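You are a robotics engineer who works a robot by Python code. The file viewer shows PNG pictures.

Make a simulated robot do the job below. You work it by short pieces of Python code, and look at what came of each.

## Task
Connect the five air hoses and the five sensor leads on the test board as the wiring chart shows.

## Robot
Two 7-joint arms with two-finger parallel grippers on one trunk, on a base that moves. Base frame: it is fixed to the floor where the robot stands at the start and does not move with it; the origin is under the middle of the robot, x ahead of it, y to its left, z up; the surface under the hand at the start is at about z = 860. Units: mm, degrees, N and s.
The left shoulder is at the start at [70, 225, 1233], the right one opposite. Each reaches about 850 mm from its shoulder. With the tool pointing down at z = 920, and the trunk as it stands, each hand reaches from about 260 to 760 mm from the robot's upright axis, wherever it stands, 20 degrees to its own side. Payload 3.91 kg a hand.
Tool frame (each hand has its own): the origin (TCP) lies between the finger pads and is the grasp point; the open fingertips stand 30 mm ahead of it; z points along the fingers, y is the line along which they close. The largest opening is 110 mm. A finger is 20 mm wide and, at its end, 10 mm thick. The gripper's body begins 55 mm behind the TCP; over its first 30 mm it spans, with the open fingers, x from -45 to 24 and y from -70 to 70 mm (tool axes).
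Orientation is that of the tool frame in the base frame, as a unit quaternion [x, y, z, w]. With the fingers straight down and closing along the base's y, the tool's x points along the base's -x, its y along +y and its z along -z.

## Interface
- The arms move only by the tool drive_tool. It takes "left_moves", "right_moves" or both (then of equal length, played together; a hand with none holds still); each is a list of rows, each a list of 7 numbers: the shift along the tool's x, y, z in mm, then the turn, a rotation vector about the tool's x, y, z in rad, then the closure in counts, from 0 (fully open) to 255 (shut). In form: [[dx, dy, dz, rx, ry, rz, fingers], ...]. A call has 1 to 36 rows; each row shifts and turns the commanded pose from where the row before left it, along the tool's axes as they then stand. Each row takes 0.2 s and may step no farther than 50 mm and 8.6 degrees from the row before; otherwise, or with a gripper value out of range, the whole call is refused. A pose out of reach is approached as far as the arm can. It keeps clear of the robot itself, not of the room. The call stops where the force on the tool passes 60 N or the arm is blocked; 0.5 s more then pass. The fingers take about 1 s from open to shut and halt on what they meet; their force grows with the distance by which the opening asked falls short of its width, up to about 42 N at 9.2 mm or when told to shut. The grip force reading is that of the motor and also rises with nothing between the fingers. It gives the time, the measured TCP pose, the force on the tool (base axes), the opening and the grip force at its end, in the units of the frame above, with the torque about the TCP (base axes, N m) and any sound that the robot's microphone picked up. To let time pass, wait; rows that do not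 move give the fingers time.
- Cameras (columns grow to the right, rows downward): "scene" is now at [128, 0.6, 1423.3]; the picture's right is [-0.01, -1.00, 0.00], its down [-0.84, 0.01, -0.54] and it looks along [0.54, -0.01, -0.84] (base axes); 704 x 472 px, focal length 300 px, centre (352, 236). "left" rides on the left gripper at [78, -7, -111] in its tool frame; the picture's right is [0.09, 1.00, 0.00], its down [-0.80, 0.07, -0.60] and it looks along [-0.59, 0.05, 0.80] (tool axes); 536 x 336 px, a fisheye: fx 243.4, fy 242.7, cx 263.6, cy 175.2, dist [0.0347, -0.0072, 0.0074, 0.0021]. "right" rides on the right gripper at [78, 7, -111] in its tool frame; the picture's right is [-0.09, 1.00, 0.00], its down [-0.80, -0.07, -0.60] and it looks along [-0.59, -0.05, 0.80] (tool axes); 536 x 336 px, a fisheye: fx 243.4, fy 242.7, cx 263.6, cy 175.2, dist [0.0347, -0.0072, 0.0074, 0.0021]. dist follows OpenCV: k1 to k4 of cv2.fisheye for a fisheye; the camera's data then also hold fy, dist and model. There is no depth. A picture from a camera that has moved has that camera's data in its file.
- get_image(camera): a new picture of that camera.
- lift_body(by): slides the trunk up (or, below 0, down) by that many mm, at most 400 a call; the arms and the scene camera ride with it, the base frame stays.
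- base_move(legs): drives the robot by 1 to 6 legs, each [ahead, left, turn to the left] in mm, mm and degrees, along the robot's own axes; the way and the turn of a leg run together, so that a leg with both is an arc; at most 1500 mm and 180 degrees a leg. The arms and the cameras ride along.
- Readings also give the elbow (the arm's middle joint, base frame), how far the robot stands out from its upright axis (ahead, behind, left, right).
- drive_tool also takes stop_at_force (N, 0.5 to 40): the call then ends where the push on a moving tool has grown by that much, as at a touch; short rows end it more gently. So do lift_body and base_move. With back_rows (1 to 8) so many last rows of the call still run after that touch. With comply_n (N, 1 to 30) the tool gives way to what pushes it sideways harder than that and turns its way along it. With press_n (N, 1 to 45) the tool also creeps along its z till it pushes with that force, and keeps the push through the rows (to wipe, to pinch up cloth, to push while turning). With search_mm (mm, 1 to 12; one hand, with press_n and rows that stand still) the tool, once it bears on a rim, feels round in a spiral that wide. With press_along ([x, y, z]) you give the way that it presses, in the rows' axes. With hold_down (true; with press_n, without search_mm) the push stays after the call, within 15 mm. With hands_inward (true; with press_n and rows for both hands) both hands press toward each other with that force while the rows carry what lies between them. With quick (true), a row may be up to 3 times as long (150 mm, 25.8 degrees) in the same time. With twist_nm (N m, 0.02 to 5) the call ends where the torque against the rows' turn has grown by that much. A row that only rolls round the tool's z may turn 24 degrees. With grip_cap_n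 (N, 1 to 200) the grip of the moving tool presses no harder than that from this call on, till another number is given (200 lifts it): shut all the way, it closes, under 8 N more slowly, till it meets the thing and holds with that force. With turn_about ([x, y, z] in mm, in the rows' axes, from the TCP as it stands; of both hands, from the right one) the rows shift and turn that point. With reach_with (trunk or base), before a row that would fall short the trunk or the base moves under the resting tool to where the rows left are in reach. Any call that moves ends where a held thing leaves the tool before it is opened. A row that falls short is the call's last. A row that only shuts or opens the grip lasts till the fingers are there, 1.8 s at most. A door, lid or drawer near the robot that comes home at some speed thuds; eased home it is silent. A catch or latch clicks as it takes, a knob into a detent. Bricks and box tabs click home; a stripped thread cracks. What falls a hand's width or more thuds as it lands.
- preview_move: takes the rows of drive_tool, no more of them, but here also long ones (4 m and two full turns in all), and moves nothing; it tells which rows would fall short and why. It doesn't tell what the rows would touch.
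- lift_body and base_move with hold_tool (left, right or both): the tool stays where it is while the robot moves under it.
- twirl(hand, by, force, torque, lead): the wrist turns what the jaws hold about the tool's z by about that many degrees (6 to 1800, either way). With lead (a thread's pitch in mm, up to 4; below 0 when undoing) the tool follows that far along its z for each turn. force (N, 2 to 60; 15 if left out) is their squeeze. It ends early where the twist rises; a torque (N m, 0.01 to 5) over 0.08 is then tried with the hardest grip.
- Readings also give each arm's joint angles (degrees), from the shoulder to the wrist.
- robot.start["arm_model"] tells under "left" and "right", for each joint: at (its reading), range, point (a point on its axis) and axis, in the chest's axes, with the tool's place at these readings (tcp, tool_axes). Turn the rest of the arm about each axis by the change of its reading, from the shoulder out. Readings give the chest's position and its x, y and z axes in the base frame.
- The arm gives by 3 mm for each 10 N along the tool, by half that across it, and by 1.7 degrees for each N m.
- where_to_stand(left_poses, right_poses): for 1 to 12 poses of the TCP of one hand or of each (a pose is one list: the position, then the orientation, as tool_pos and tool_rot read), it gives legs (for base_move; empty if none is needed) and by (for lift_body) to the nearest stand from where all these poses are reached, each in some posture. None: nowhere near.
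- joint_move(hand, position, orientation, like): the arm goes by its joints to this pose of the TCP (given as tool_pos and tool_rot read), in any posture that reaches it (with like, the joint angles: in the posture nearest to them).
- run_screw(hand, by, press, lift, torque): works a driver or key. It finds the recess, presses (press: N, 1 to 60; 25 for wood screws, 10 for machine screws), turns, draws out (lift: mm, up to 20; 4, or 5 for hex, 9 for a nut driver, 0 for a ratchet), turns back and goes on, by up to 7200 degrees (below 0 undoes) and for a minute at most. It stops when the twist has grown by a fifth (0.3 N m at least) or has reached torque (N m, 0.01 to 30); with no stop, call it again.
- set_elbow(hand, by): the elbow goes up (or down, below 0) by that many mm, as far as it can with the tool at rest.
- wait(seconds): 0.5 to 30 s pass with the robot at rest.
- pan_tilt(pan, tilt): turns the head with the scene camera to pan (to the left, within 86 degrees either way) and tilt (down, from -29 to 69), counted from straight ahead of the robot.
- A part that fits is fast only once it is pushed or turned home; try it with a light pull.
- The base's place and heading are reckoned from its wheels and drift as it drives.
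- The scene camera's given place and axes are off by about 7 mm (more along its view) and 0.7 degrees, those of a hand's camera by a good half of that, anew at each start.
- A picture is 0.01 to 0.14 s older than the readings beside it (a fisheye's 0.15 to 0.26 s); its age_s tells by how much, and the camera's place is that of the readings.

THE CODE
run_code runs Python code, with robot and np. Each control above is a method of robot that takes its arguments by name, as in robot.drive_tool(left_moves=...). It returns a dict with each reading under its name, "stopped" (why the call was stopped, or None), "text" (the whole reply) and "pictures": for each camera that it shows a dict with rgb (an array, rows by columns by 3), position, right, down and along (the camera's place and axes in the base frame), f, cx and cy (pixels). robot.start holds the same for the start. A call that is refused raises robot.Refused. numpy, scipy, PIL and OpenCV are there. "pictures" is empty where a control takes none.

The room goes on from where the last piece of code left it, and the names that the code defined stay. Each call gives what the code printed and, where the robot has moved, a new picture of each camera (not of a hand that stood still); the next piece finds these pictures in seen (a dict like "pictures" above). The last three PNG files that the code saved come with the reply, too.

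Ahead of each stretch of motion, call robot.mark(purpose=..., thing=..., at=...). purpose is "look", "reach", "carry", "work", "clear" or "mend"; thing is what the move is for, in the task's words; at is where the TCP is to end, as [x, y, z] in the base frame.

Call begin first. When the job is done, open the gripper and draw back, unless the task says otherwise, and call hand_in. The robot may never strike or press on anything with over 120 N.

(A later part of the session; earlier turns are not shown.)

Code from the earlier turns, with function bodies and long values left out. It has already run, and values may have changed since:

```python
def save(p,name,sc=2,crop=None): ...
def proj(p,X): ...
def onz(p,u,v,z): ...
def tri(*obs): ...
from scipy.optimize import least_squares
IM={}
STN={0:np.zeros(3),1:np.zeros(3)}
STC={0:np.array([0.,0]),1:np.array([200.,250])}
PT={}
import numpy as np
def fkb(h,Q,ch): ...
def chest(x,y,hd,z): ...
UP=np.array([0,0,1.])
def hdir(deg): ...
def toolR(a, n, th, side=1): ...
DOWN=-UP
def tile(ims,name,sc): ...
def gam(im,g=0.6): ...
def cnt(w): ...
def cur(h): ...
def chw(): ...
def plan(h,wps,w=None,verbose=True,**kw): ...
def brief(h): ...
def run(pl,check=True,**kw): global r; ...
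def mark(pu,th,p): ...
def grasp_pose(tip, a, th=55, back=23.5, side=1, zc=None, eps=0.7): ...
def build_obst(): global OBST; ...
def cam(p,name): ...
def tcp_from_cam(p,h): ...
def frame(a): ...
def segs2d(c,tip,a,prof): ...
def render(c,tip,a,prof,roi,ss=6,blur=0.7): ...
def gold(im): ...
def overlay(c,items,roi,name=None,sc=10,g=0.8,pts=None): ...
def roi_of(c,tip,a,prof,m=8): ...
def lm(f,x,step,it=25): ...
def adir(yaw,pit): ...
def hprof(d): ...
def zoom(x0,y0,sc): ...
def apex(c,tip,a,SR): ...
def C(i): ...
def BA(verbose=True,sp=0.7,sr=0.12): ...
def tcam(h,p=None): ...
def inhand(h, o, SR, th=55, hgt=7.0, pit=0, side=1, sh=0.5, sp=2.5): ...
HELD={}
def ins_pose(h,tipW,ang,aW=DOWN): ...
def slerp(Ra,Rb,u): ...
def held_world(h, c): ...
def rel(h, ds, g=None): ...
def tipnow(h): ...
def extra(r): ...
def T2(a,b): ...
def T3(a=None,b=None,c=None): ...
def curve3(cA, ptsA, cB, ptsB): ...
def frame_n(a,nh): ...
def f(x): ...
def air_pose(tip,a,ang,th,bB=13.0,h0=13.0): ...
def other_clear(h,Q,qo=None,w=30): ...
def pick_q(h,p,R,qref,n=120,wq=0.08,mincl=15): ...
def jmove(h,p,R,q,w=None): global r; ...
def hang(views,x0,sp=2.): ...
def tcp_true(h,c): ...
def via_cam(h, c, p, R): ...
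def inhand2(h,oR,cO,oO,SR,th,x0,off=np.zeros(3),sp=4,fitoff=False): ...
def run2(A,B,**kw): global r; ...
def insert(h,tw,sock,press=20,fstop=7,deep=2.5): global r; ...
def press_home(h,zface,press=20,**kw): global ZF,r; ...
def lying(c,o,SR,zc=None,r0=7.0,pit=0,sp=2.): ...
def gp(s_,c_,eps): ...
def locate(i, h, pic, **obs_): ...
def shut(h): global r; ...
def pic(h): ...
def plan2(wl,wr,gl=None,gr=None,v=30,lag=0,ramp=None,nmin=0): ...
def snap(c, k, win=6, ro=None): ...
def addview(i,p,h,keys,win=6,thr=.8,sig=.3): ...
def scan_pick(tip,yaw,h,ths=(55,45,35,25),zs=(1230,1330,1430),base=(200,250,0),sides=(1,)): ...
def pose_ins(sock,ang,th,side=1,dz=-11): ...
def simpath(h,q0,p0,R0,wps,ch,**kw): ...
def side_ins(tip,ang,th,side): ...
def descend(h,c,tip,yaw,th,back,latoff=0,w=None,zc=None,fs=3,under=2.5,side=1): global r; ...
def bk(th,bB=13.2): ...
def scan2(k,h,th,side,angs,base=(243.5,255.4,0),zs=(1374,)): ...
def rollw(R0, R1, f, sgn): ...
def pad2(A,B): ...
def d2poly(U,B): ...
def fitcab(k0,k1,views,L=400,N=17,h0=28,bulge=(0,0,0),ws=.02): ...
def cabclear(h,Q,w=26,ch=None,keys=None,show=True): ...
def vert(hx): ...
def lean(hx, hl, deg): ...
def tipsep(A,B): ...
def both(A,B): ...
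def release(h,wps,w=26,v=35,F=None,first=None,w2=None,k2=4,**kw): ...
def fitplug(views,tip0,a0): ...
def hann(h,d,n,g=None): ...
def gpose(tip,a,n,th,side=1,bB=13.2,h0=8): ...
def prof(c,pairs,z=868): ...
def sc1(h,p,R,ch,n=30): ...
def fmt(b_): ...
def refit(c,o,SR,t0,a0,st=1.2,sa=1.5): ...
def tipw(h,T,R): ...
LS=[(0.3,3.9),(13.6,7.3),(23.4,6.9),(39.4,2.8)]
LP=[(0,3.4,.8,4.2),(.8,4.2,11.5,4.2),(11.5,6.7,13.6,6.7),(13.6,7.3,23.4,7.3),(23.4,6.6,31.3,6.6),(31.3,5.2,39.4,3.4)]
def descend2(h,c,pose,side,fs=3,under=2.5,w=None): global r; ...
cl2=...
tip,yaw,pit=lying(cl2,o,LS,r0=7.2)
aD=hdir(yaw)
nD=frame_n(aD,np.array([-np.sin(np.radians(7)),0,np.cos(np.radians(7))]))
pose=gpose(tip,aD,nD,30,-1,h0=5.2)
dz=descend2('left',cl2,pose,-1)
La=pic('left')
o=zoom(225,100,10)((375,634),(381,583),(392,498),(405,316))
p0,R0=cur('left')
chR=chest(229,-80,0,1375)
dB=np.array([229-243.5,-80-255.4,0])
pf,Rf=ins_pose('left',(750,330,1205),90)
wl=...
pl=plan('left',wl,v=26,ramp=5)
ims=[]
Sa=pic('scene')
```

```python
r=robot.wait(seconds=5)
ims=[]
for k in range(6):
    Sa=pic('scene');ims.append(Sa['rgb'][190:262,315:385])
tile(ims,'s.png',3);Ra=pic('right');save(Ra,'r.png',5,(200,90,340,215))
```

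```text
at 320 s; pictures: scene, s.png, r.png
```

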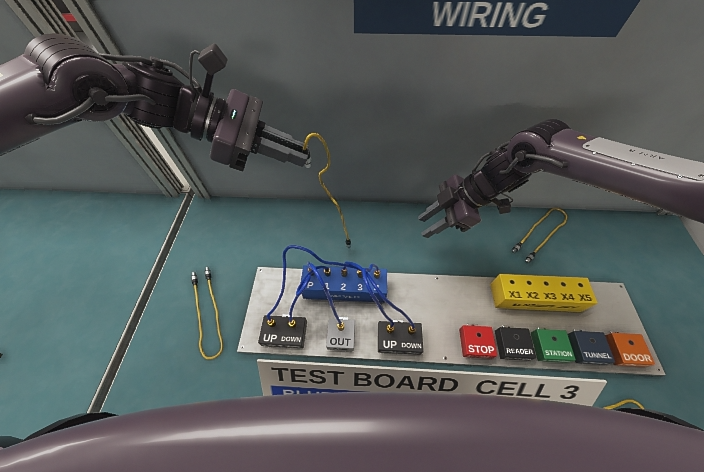

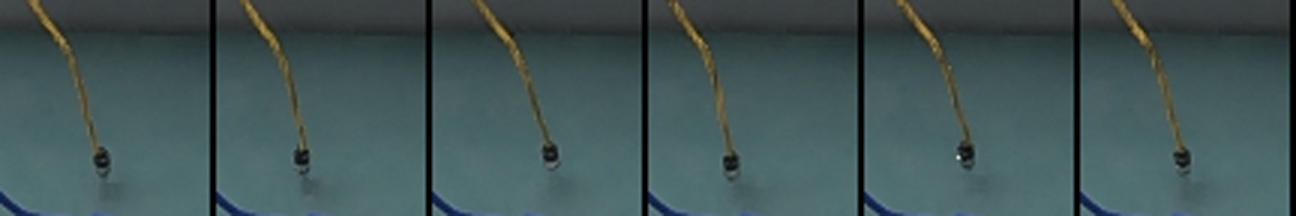

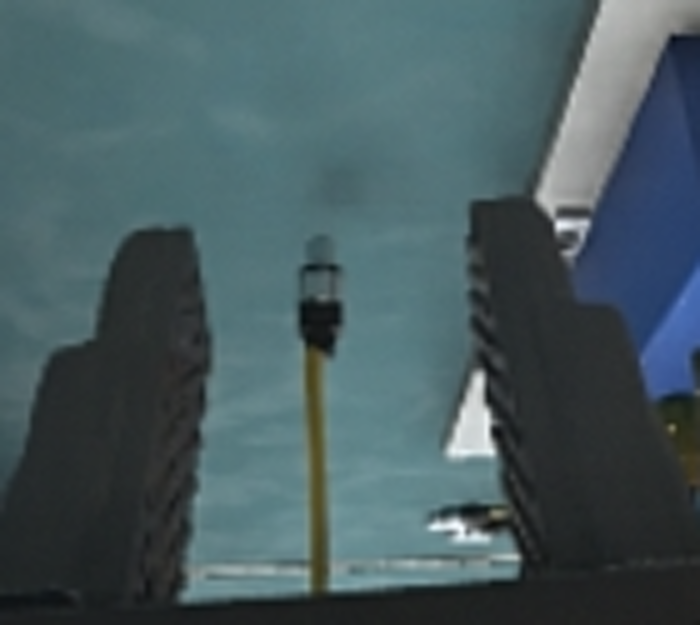

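```python
cs=cam(Sa,'scene');cr=cam(Ra,'right')
X,e=tri((cs,349,247.6),(cr,263.5,137.3));print(X,e)
print(onz(cr,267,126,860),onz(cs,351,253,860))
```

```text
[779.7 265.2 876.7] [0.1, 0.1]
[773.5 260.5 860. ] [772.4 260.1 860. ]
at 320 s; pictures: none, as the robot has not moved
```

```python
tp=np.array([780,265,861.]);pg,Rg=air_pose(tp,DOWN,280,55)
dz=[-1.5,-3.5,-4,-2.5,-1.3,-.9,-.7,-.6,-.55,-.5,-.5,-.45,-.4,-.35,-.3]
pl=plan('right',[(pg+70*hdir(280)+[0,0,12],Rg)],n=len(dz));cabclear('right',pl['Q'],36);print(sum(dz))
mark('reach','second plug of the TUNNEL lead',pg)
r=robot.drive_tool(left_moves=rel('left',[(0,0,d) for d in dz]),right_moves=pl['rows']);brief('left');brief('right')
ims=[]
for k in range(3):
    Ra=pic('right');ims.append(Ra['rgb'][100:215,225:310])
tile(ims,'r.png',5);Sa=pic('scene');save(Sa,'s.png',12,(325,225,375,265))
```

```text
plan 15 rows ok True clear 62 man@14 jm 34 qend [  71   22 -106   55  -45   29   29]
  cables {'h3': (90, 14, 32), 'h1': (152, 14, 32), 'h2': (181, 14, 32), 'h4': (84, 14, 62), 'h5': (63, 14, 32)}
-18.05
left t 324.3 stop None pos [ 748.9  356.1 1224.3] F [-0.5, -0.1, -0.3] w 12.6 gf 42.1 q [  93   62  -96  103  -37   41 -121] elb [473.2, 730.1, 1389.4] chest z 1381.9 {}
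right t 324.3 stop None pos [792.3 184.1 917.2] F [-1.0, -0.5, 0.2] w 35.5 gf 0.1 q [  70   23 -104   57  -46   28   28] elb [580.9, -74.6, 1282.0] chest z 1381.9 {}
at 327 s; pictures: scene, right, left, r.png, s.png
```

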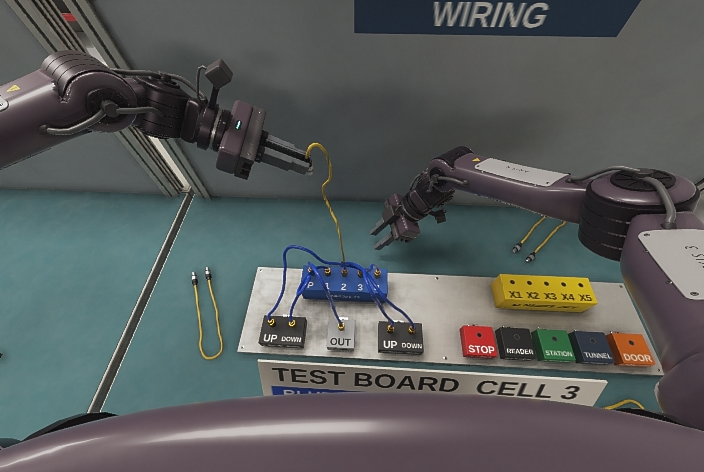

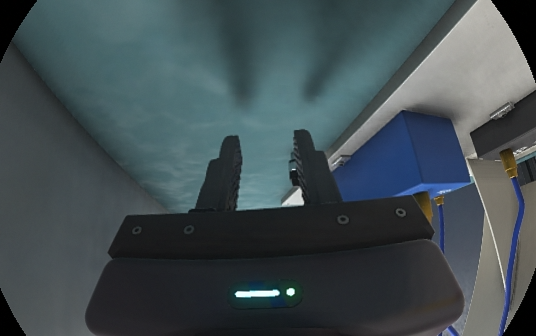

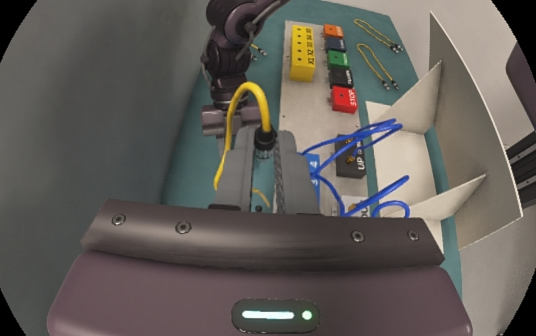

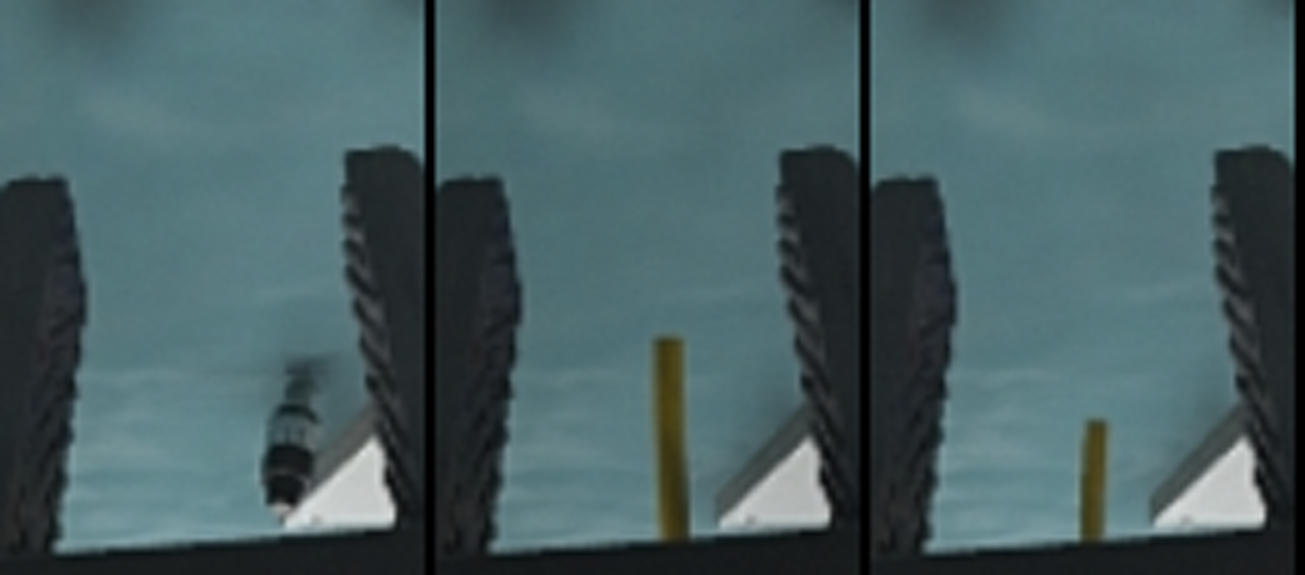

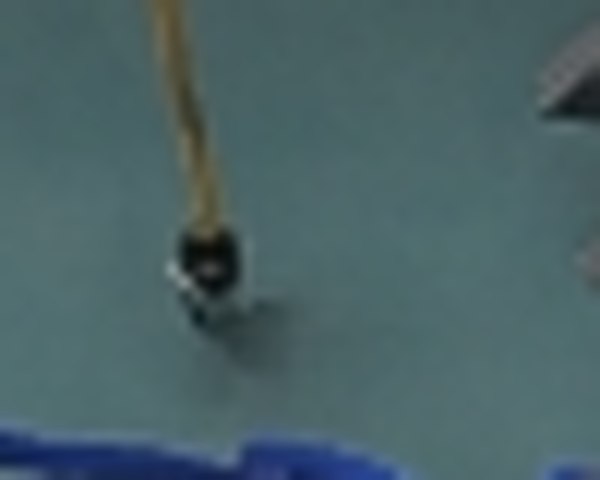

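```python
ims=[];im2=[]
for k in range(6):
    Sa=pic('scene');ims.append(Sa['rgb'][190:275,315:385]);Ra=pic('right');im2.append(Ra['rgb'][110:215,215:325])
tile(ims,'s.png',3);tile(im2,'r.png',2)
```

```text
at 335 s; pictures: s.png, r.png
```

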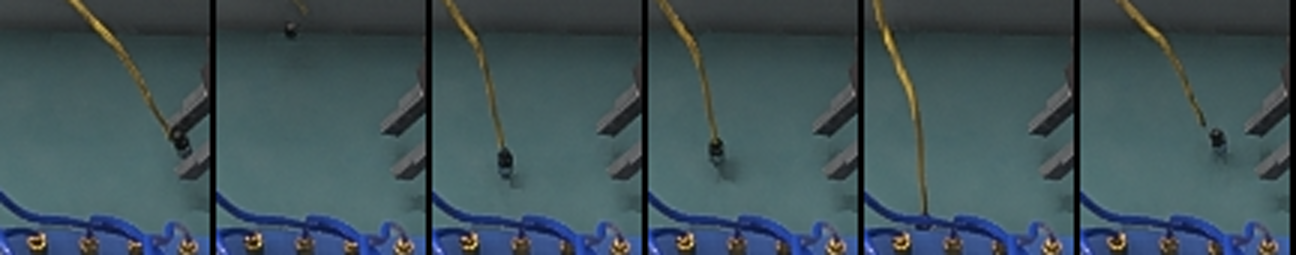

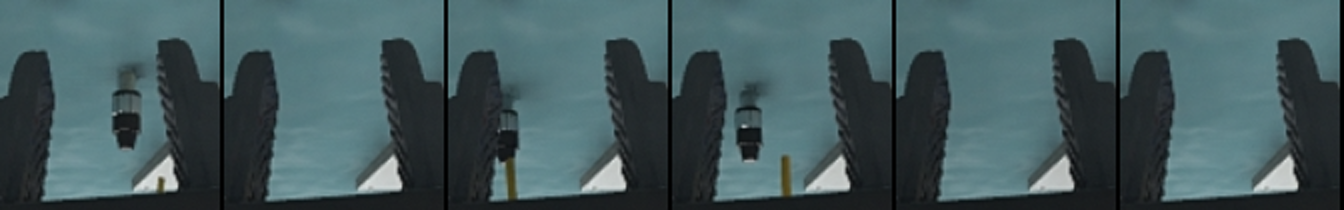

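```python
mark('mend','free plug of the TUNNEL lead, lifted off the bench to let it settle',cur('left')[0]+[0,0,75])
r=robot.drive_tool(left_moves=hann('left',(0,0,75),6),right_moves=hann('right',(3,-35,70),6));brief('left');brief('right')
c=C('S0');save(gam(robot.start['pictures']['scene']['rgb'],.6),'s.png',3,(0,330,704,430))
for nm,u in(('L foot',(185,378)),('L foot2',(160,380)),('R foot',(500,392)),('base front',(355,386)),('bf l',(330,391)),('bf r',(385,391))):
    print(nm,[onz(c,*u,z).round() for z in(0,100,250)])
```

```text
left t 336.6 stop None pos [ 749.2  356.7 1300.1] F [-0.1, -0.2, -0.6] w 12.6 gf 42.1 q [  99   62  -91  103  -43   45 -115] elb [469.7, 728.7, 1410.6] chest z 1383.9 {}
right t 336.6 stop None pos [797.2 146.9 987.2] F [0.7, 0.5, -0.1] w 35.5 gf 0.0 q [  78   32 -103   68  -51   28   30] elb [573.5, -119.1, 1326.5] chest z 1383.9 {}
L foot [array([313., 737.,   0.]), array([300., 686., 100.]), array([281., 608., 250.])]
L foot2 [array([306., 843.,   0.]), array([294., 784., 100.]), array([275., 696., 250.])]
R foot [array([ 248., -606.,    0.]), array([ 240., -563.,  100.]), array([ 227., -499.,  250.])]
base front [array([276.,   2.,   0.]), array([265.,   3., 100.]), array([250.,   3., 250.])]
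bf l [array([258., 108.,   0.]), array([249., 101., 100.]), array([235.,  90., 250.])]
bf r [array([ 256., -124.,    0.]), array([ 247., -115.,  100.]), array([ 233., -101.,  250.])]
at 337 s; pictures: scene, right, left
```

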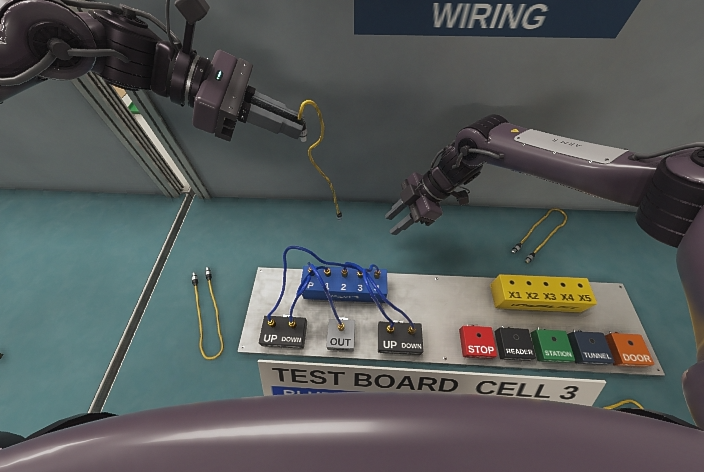

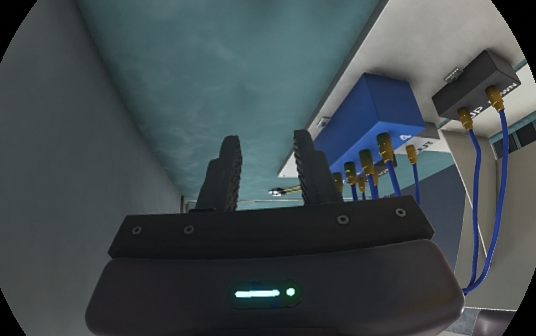

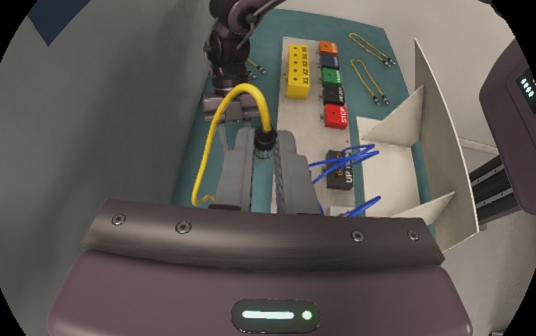

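```python
print(STN,STC,r['robot x, y, heading'],chw())
mark('carry','TUNNEL lead to the sensor sockets',cur('left')[0]+[-14,-335,0])
r=robot.base_move(legs=[[-13.5,-335,0]]);print(r['stopped'],r['robot x, y, heading'],r.get('heard'))
r=robot.wait(seconds=12)
ims=[]
for k in range(5):
    Sa=pic('scene');ims.append(Sa['rgb'][170:255,305:385])
tile(ims,'r.png',3);save(Sa,'s.png',2)
```

```text
{0: array([-1.4,  0.6,  0. ]), 1: array([0., 0., 0.]), 2: array([0.2, 0.1, 0.1])} {0: array([0., 0.]), 1: array([200., 250.]), 2: array([243.2, 255.5])} [243.2, 255.5, -0.2] (array([ 250.7,  250.4, 1383.9]), array([[ 1., -0.,  0.],
       [ 0.,  1.,  0.],
       [-0., -0.,  1.]]))
None [227.3, -82.6, -0.3] None
at 352 s; pictures: scene, right, left, r.png, s.png
```

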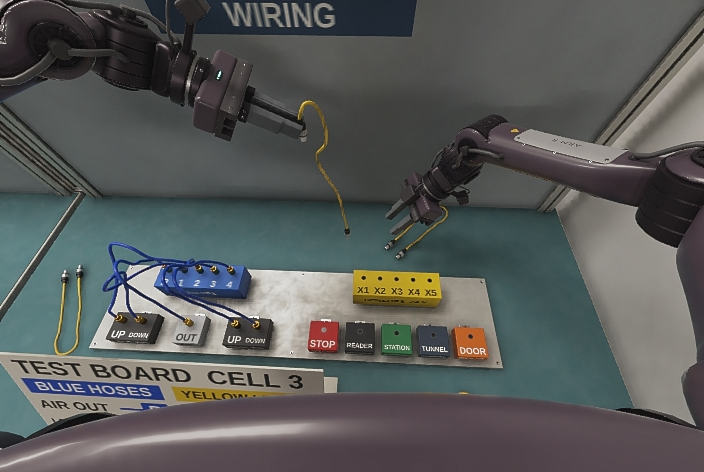

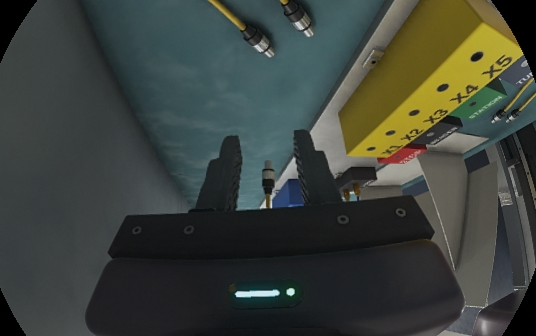

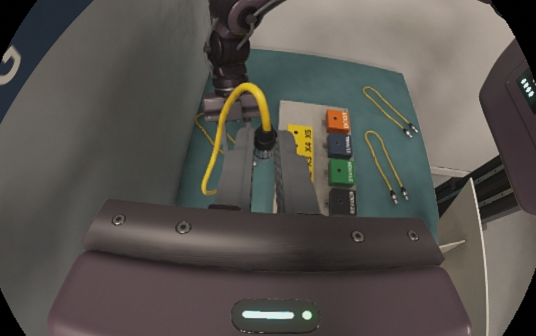

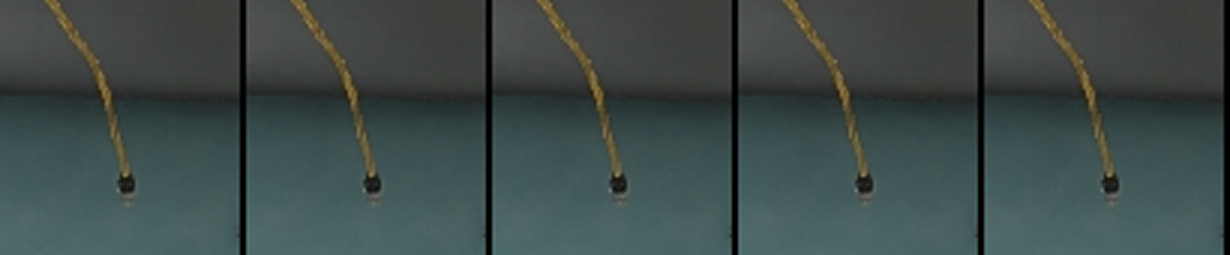

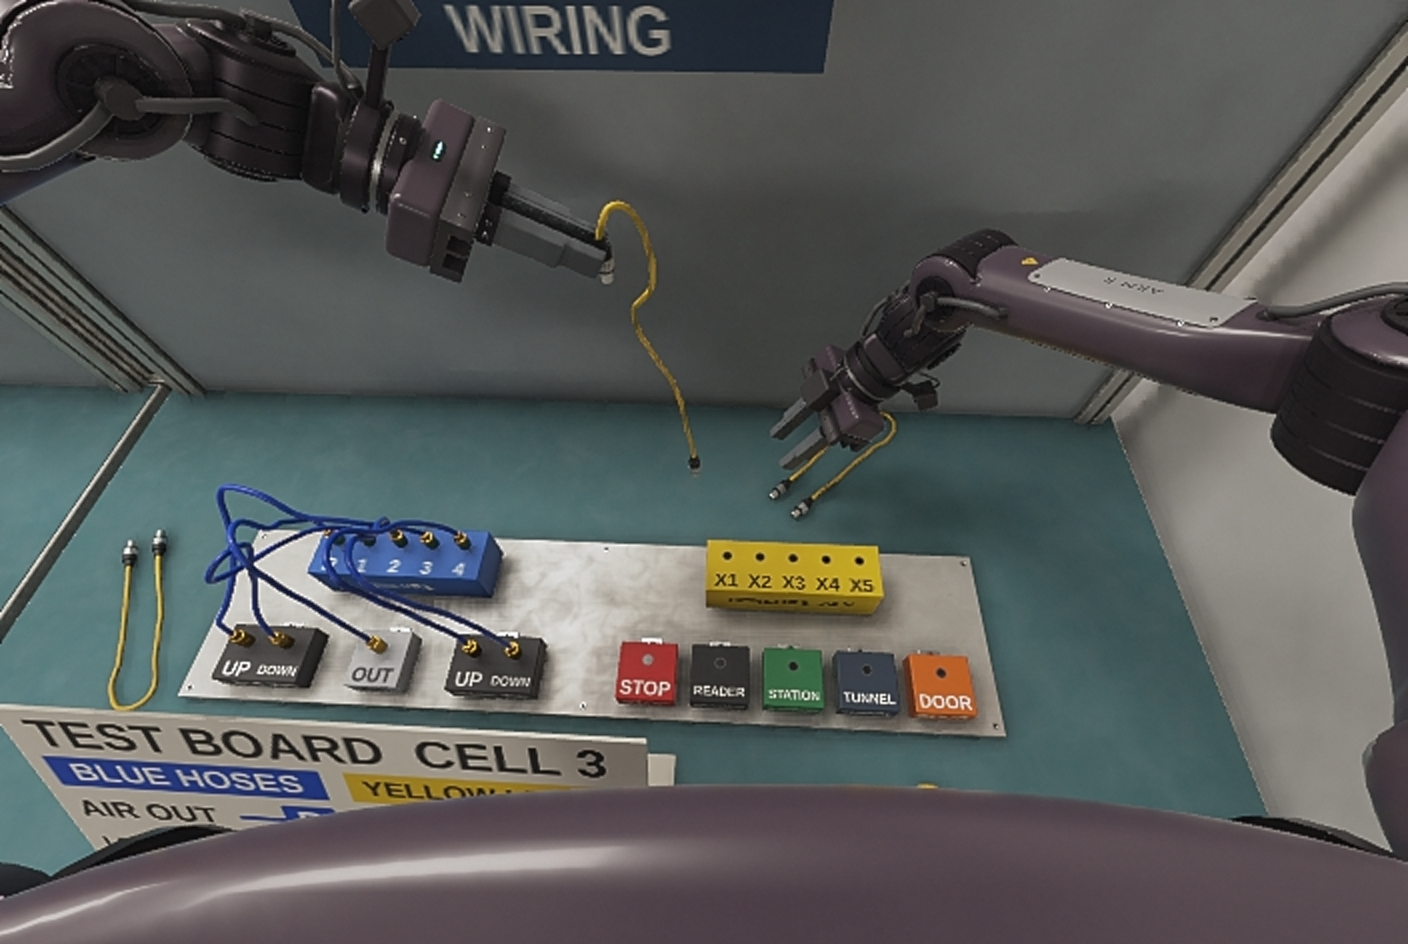

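```python
ST=3;STN[3]=np.zeros(3);STC[3]=np.array(r['robot x, y, heading'][:2])
Ra=pic('right');La=pic('left')
ALLX=['X1','X2','X3','X4','X5'];ALLS=['STOP','READER','STATION','TUNNEL','DOOR']
addview('s50',Sa,'scene',ALLX+ALLS,win=5);addview('r50',Ra,'right',ALLX,win=7);addview('l50',La,'left',['DOOR','TUNNEL','STATION','X5'],win=5)
BA(False,sp=1.5,sr=.25);print(STN[3]);print({k:PT[k].round(1).tolist() for k in ALLX+ALLS})
save(gam(Ra['rgb'],.7),'r.png',14,(245,150,295,212));save(gam(Sa['rgb'],.7),'s.png',16,(330,212,365,245))
```

```text
s50 X1 [-0.5, 0.1] q79.4; X2 [-0.7, 0.0] q82.6; X3 [-0.5, -0.1] q76.6; X4 [-0.6, -0.1] q91.5; X5 [-0.6, -0.1] q93.8; STOP [-0.4, -0.2] q20.1; READER [-0.3, -0.2] q2.3; STATION [-0.4, -0.2] q26.5; TUNNEL [-0.5, -0.1] q9.5; DOOR [-0.7, -0.3] q52.4
r50 X1 [-0.3, -0.2] q31.3; X2 [-0.9, 0.2] q34.4; X3 [-1.1, -0.1] q62.8; X4 [-1.7, 0.2] q90.2; X5 [-2.4, 0.5] q102.2
l50 DOOR [-0.3, 0.0] q25.4; TUNNEL [-0.5, -0.1] q2.8; STATION [0.1, 0.0] q14.3; X5 [-0.1, 0.1] q28.5
[ 0.3  0.3 -0.2]
{'X1': [654.3, -105.9, 932.1], 'X2': [652.2, -143.9, 932.2], 'X3': [649.9, -181.7, 932.1], 'X4': [647.6, -219.5, 932.2], 'X5': [645.4, -257.4, 932.2], 'STOP': [544.0, -15.3, 902.3], 'READER': [539.5, -95.2, 902.3], 'STATION': [535.0, -174.9, 902.3], 'TUNNEL': [530.5, -254.9, 902.1], 'DOOR': [525.8, -334.9, 902.2]}
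at 352 s; pictures: r.png, s.png
```

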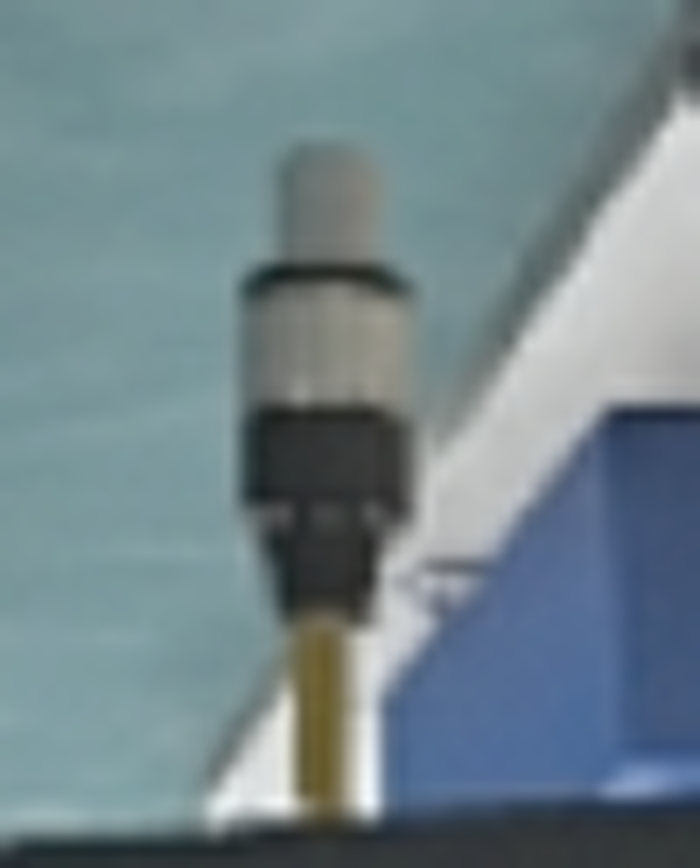

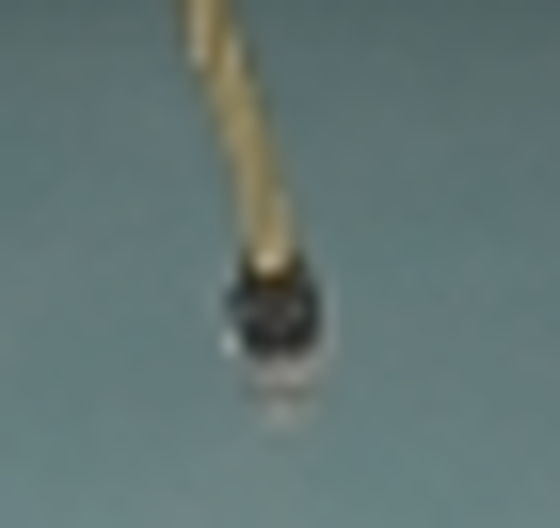

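```python
cr=C('r50');cs=C('s50')
or_=zoom(245,150,14)((332,140),(330,283),(327,406),(320,612));os_=zoom(330,212,16)((281,428),(280,388),(278,358),(271,274))
tp,aa=hang([(cr,or_,LS,.4),(cs,os_,LS,.6)],(765,-70,935),sp=8);print(tp,aa)
pg,Rg=air_pose(tp,aa,278,55,bB=13.5,h0=12);pg,Rg=via_cam('right',cr,pg,Rg)
pl=plan('right',[(pg+45*hdir(278),Rg),(pg,Rg)],v=20);print(other_clear('right',pl['Q']).min())
mark('reach','second plug of the TUNNEL lead',pg)
run(pl)
Ra=pic('right');save(gam(Ra['rgb'],.7),'r.png',10,(222,100,312,205))
```

```text
[764.9 -68.8 930.6  -4.8  -0.7] [-0.   0.2 -0.3 -0.2 -0.2 -0.5  0.1  0.8  0.1  0.6  0.   1.2 -0.   0.1  0.2 -0.1 -0.6 -0.1]
[764.9 -68.8 930.6] [-0.1 -0.  -1. ]
plan 8 rows ok True clear 66 wall@0 jm 32 qend [  75   17 -101   60  -52   26   40]
166.96417547690993
right t 354.3 stop None pos [769.4 -78.2 973.3] F [-0.6, 1.4, -1.0] w 35.5 gf 0.0 q [ 75  18 -99  62 -53  24  40] elb [579.7, -384.8, 1293.8] chest z 1376.3 {}
  err [ 0.4  1.7 -0.8] rot [-0.  -0.2  0.2]
at 354 s; pictures: scene, right, r.png
```

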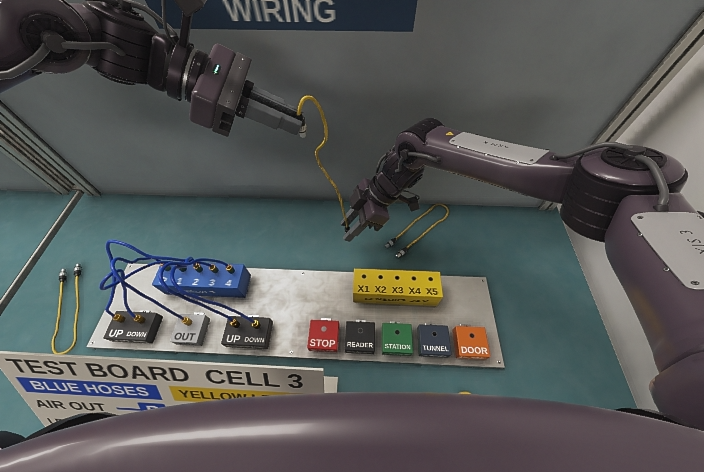

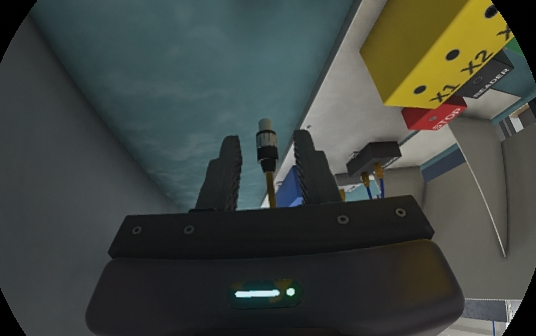

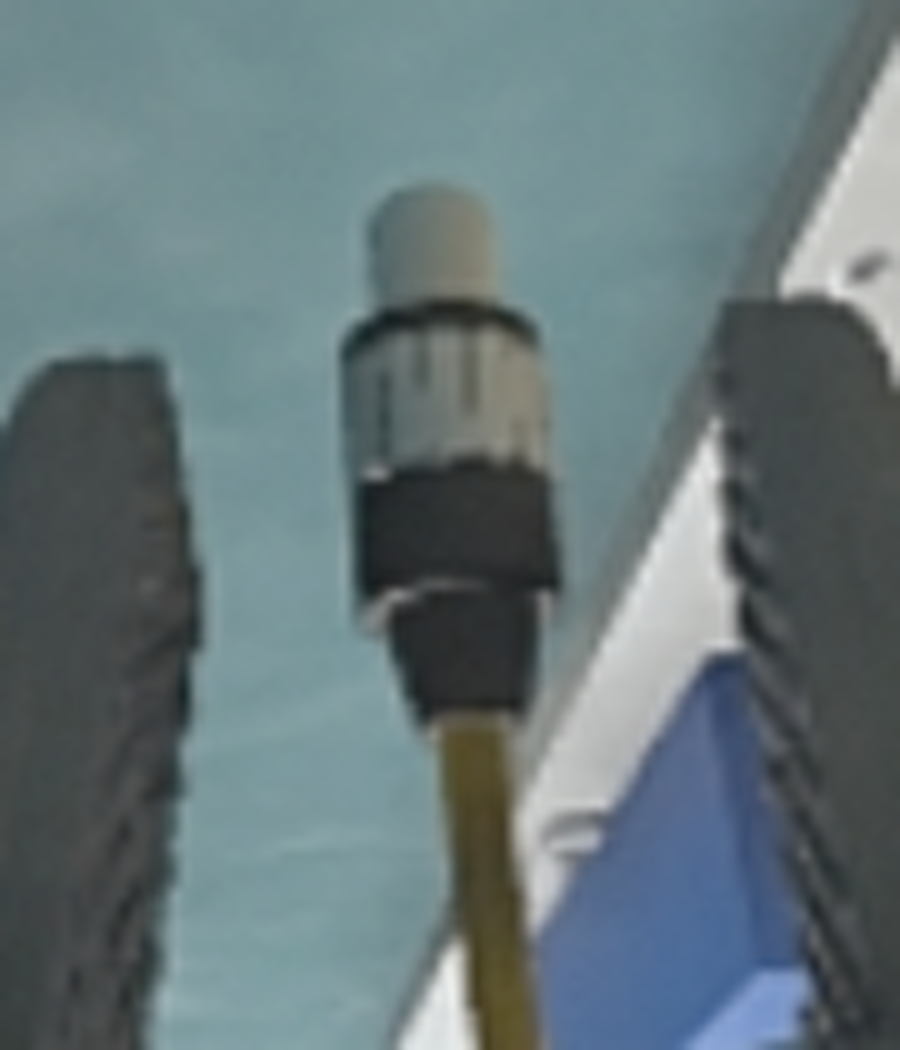

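```python
o=zoom(222,100,10)((431,181),(441,320),(452,460),(472,712))
t_,a_=inhand('right',o,LS,55,12,0,1,3);print(t_,a_)
ahead=(t_-np.array([-10,0,30.]))@a_;print(ahead)
if 23.8<ahead<29 and 8<t_[0]<20:
    shut('right');Ra=pic('right');save(gam(Ra['rgb'],.7),'r.png',10,(222,100,312,205))
```

```text
inhand [24.5 10.1 -0.1 -0.7  0.4] res [-0.1 -0.2  0.1  0.4  0.  -0.6 -0.1  0.4 -0.6 -0.3 -0.1  0.2]
[12.2  0.  44.4] [ 0.6 -0.   0.8]
24.39342992717647
shut 12.4 41.6 [0.3, 0.5, 0.5]
at 355 s; pictures: scene, right, r.png
```

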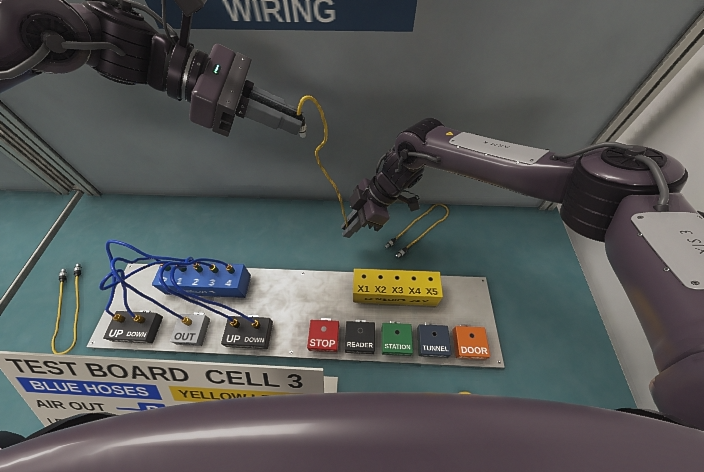

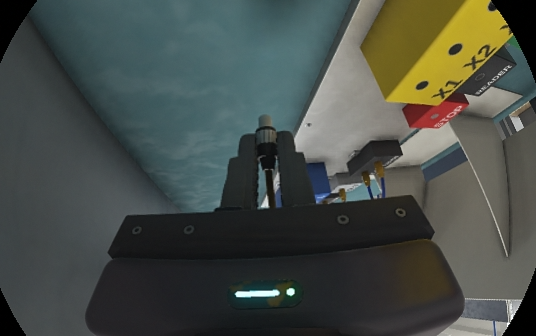

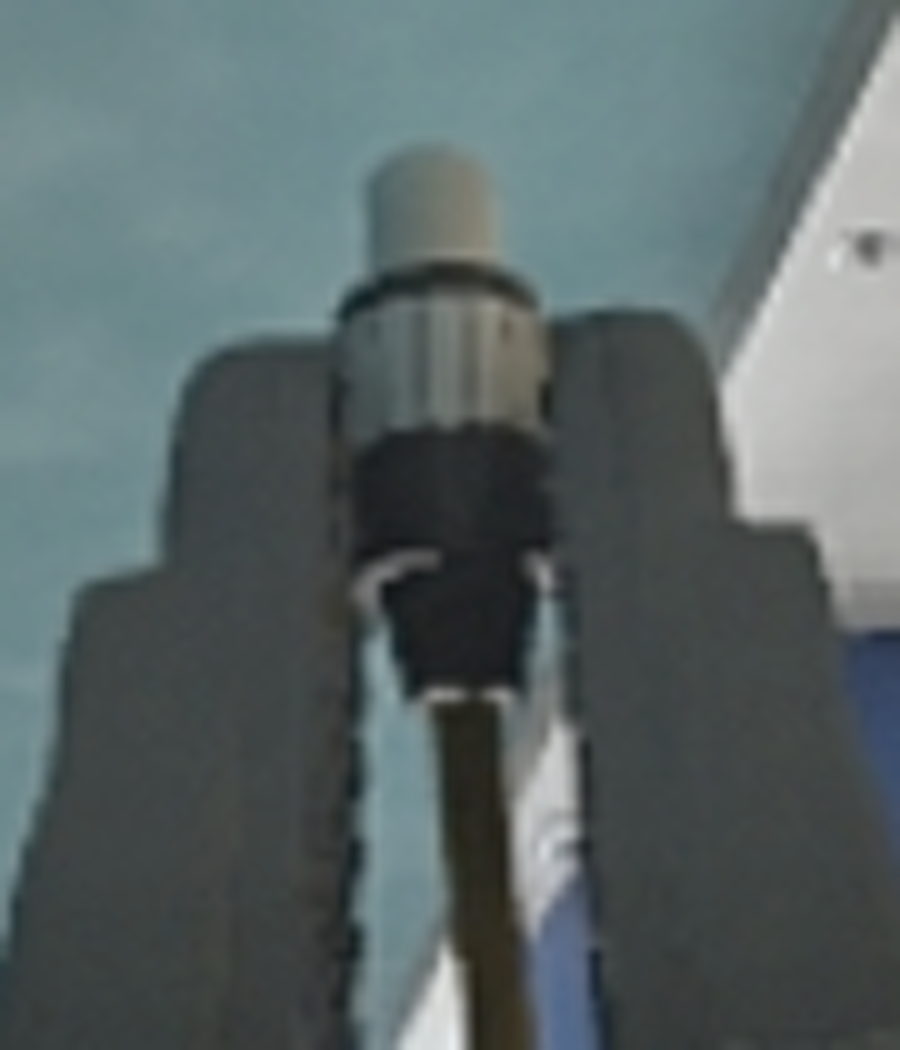

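```python
def inhand2(h,o,SR,th,hgt,side,wpx=None,pit=0,sh=2,sp=3,dia=14.6):
    R=toolR(np.array([1.,0,0]),UP,th,side);A_=np.array([-10*side,0,30.]);c=tcam(h);mid=(SR[1][0]+SR[2][0])/2
    def pose(x):
        a=adir(x[4],x[3]);m=np.array([x[0]-mid,x[2],x[1]]);return A_+R.T@(m+mid*a),R.T@a
    def wid(x):
        t,a=pose(x);m=t-mid*a;l=np.cross(a,m-c['position']);l/=np.linalg.norm(l);return np.linalg.norm(proj(c,m+l*dia/2)-proj(c,m-l*dia/2))
    def f(x):
        e=(apex(c,*pose(x),SR)-o).ravel()/0.4
        return np.r_[e[np.isfinite(e)],(x[1]-hgt)/sh,(x[3]-pit)/sp,x[2]/1.0,x[4]/2,0 if wpx is None else (wid(x)-wpx)/.4]
    q=least_squares(f,[25,hgt,0,pit,0]);print('inhand',q.x,'res',q.fun,'width px %.1f'%wid(q.x));return pose(q.x)
inhand2('right',o,LS,55,10,1)
o=zoom(222,100,10)((431,143),(441,286),(450,426),(467,699))
HELD['right']=inhand2('right',o,LS,55,11,1);print(HELD['right'])
overlay(tcam('right')|{'rgb':Ra['rgb']},[(*HELD['right'],LP)],(222,100,312,205),name='r.png',sc=10)
La=pic('left');overlay(tcam('left')|{'rgb':La['rgb']},[(*HELD['left'],LP)],(235,110,295,175),name='l.png',sc=14)
hl,hr=80,255
wl=[ins_pose('left',(700,-90,1150),88),ins_pose('left',(655,-225,1000),hl),ins_pose('left',PT['X5']+[1,5,24],hl),ins_pose('left',PT['X5']+[0,0,7],hl)]
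wr=[ins_pose('right',(730,-190,985),272),ins_pose('right',(600,-290,980),260),ins_pose('right',PT['TUNNEL']+[4,-6,28],hr),ins_pose('right',PT['TUNNEL']+[0,0,7],hr)]
A,B=plan2(wl,wr,v=26,ramp=3);cabclear('left',A['Q'],13);T=tipsep(A,B)
```

```text
inhand [24.8  9.6 -0.1 -0.4  0.4] res [-0.1 -0.2  0.2  0.5  0.  -0.6 -0.1  0.3 -0.2 -0.1 -0.1  0.2  0. ] width px 21.7
inhand [24.7 14.3 -0.3  1.  -0.3] res [ 0.  -0.2 -0.   0.8 -0.   1.  -0.  -1.5  1.6  0.3 -0.3 -0.1  0. ] width px 22.3
(array([16.1,  0.4, 41.9]), array([0.6, 0. , 0.8]))
plan 19 rows ok True clear 35 ybox@18 jm 35 qend [  66   19 -106   82  -16   21 -130]
plan 19 rows ok True clear 43 rwall@15 jm 16 qend [  56   81 -105  125  -23   -4   40]
between arms 65.0 18
  cables {'h3': (152, 18, 74), 'h1': (127, 18, 74), 'h2': (97, 18, 74), 'h4': (108, 18, 77), 'h5': (66, 18, 77)}
  plug distance max 329 min 109
at 355 s; pictures: r.png, l.png
```

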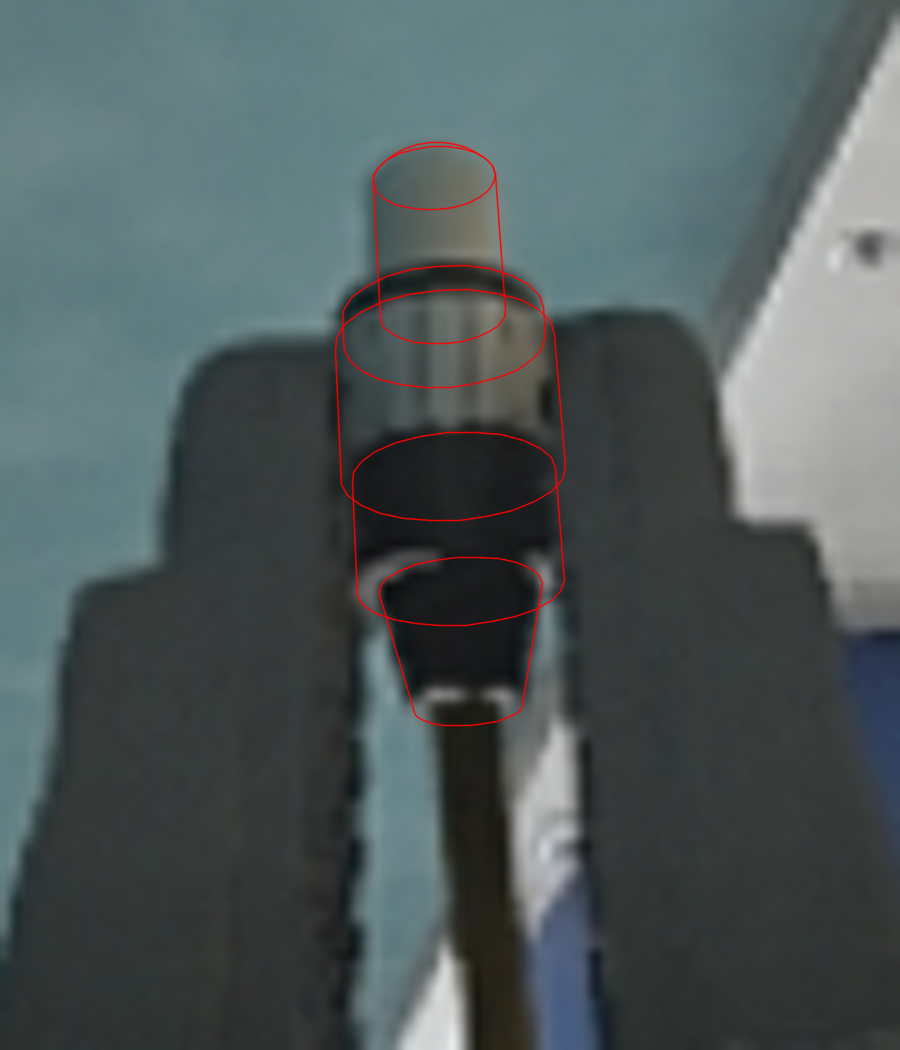

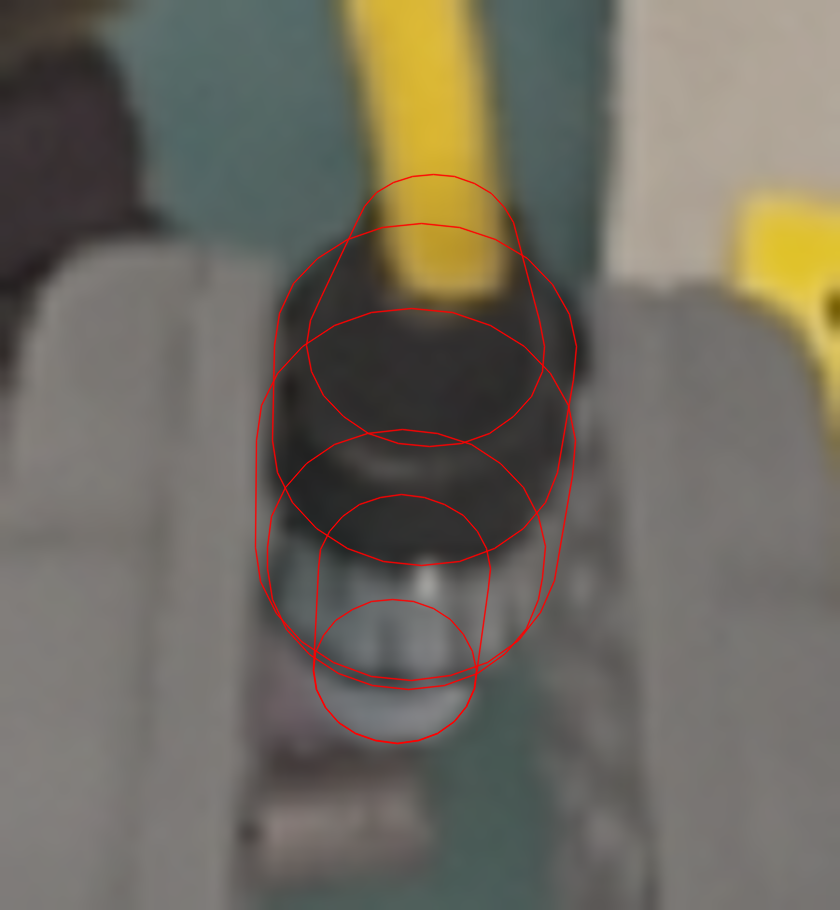

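```python
for u in((556,210),(597,310),(634,407)): print(onz(cs,*u,860))
for u in((250,50),(400,72)): print('left cam',onz(C('l50'),*u,860))
print(fkb('right',B['Q'],chw())[2][:,3].round()[::3])
save(gam(Sa['rgb'],.8),'s.png',3,(480,0,704,440))
```

```text
[ 895.1 -683.6  860. ]
[ 593.4 -669.6  860. ]
[ 390.  -654.5  860. ]
left cam [ 777.1 -662.2  860. ]
left cam [ 184.1 -644.7  860. ]
[[ 581. -392. 1297.]
 [ 552. -464. 1308.]
 [ 505. -527. 1323.]
 [ 440. -574. 1330.]
 [ 367. -603. 1349.]
 [ 343. -607. 1349.]
 [ 353. -604. 1335.]]
at 355 s; pictures: s.png
```

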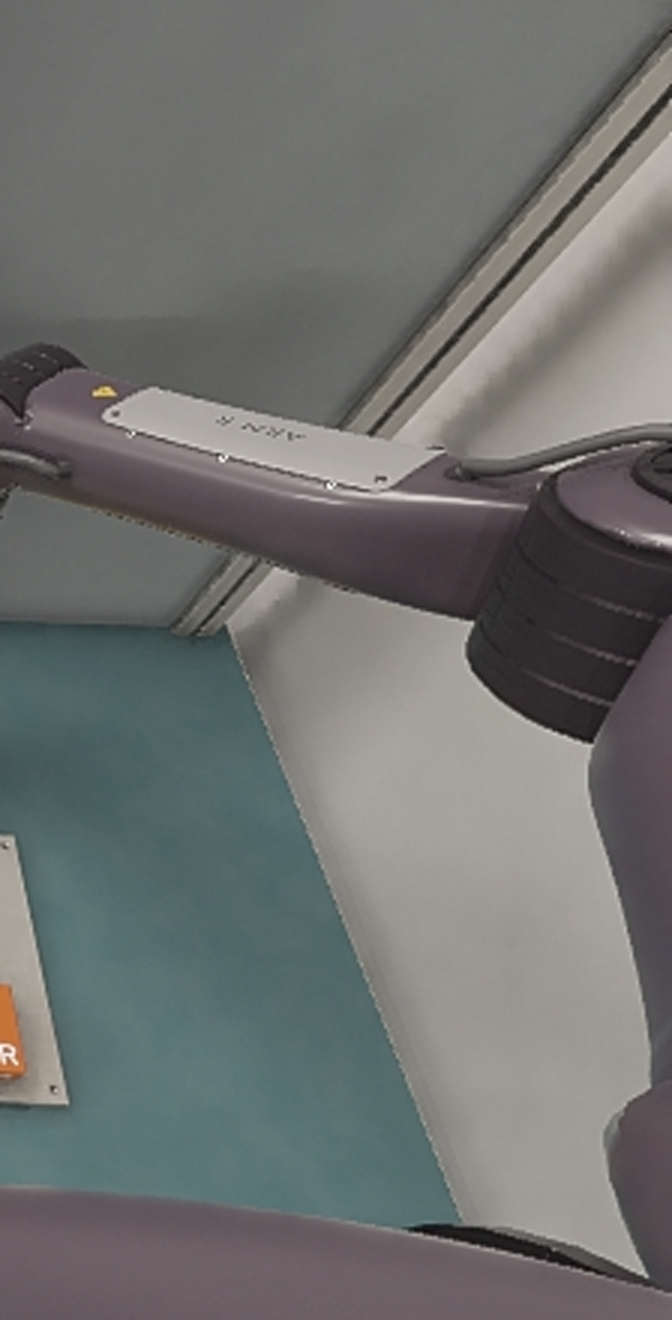

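```python
save(gam(IM['l50'][0]['rgb'],.8),'l.png',4,(270,0,536,250))
tile([IM['R0'][0]['rgb'],IM['L0'][0]['rgb']],'r.png',1.5)
tile([IM['R1'][0]['rgb'],IM['R2'][0]['rgb']],'s.png',1.5)
```

```text
at 355 s; pictures: l.png, r.png, s.png
```

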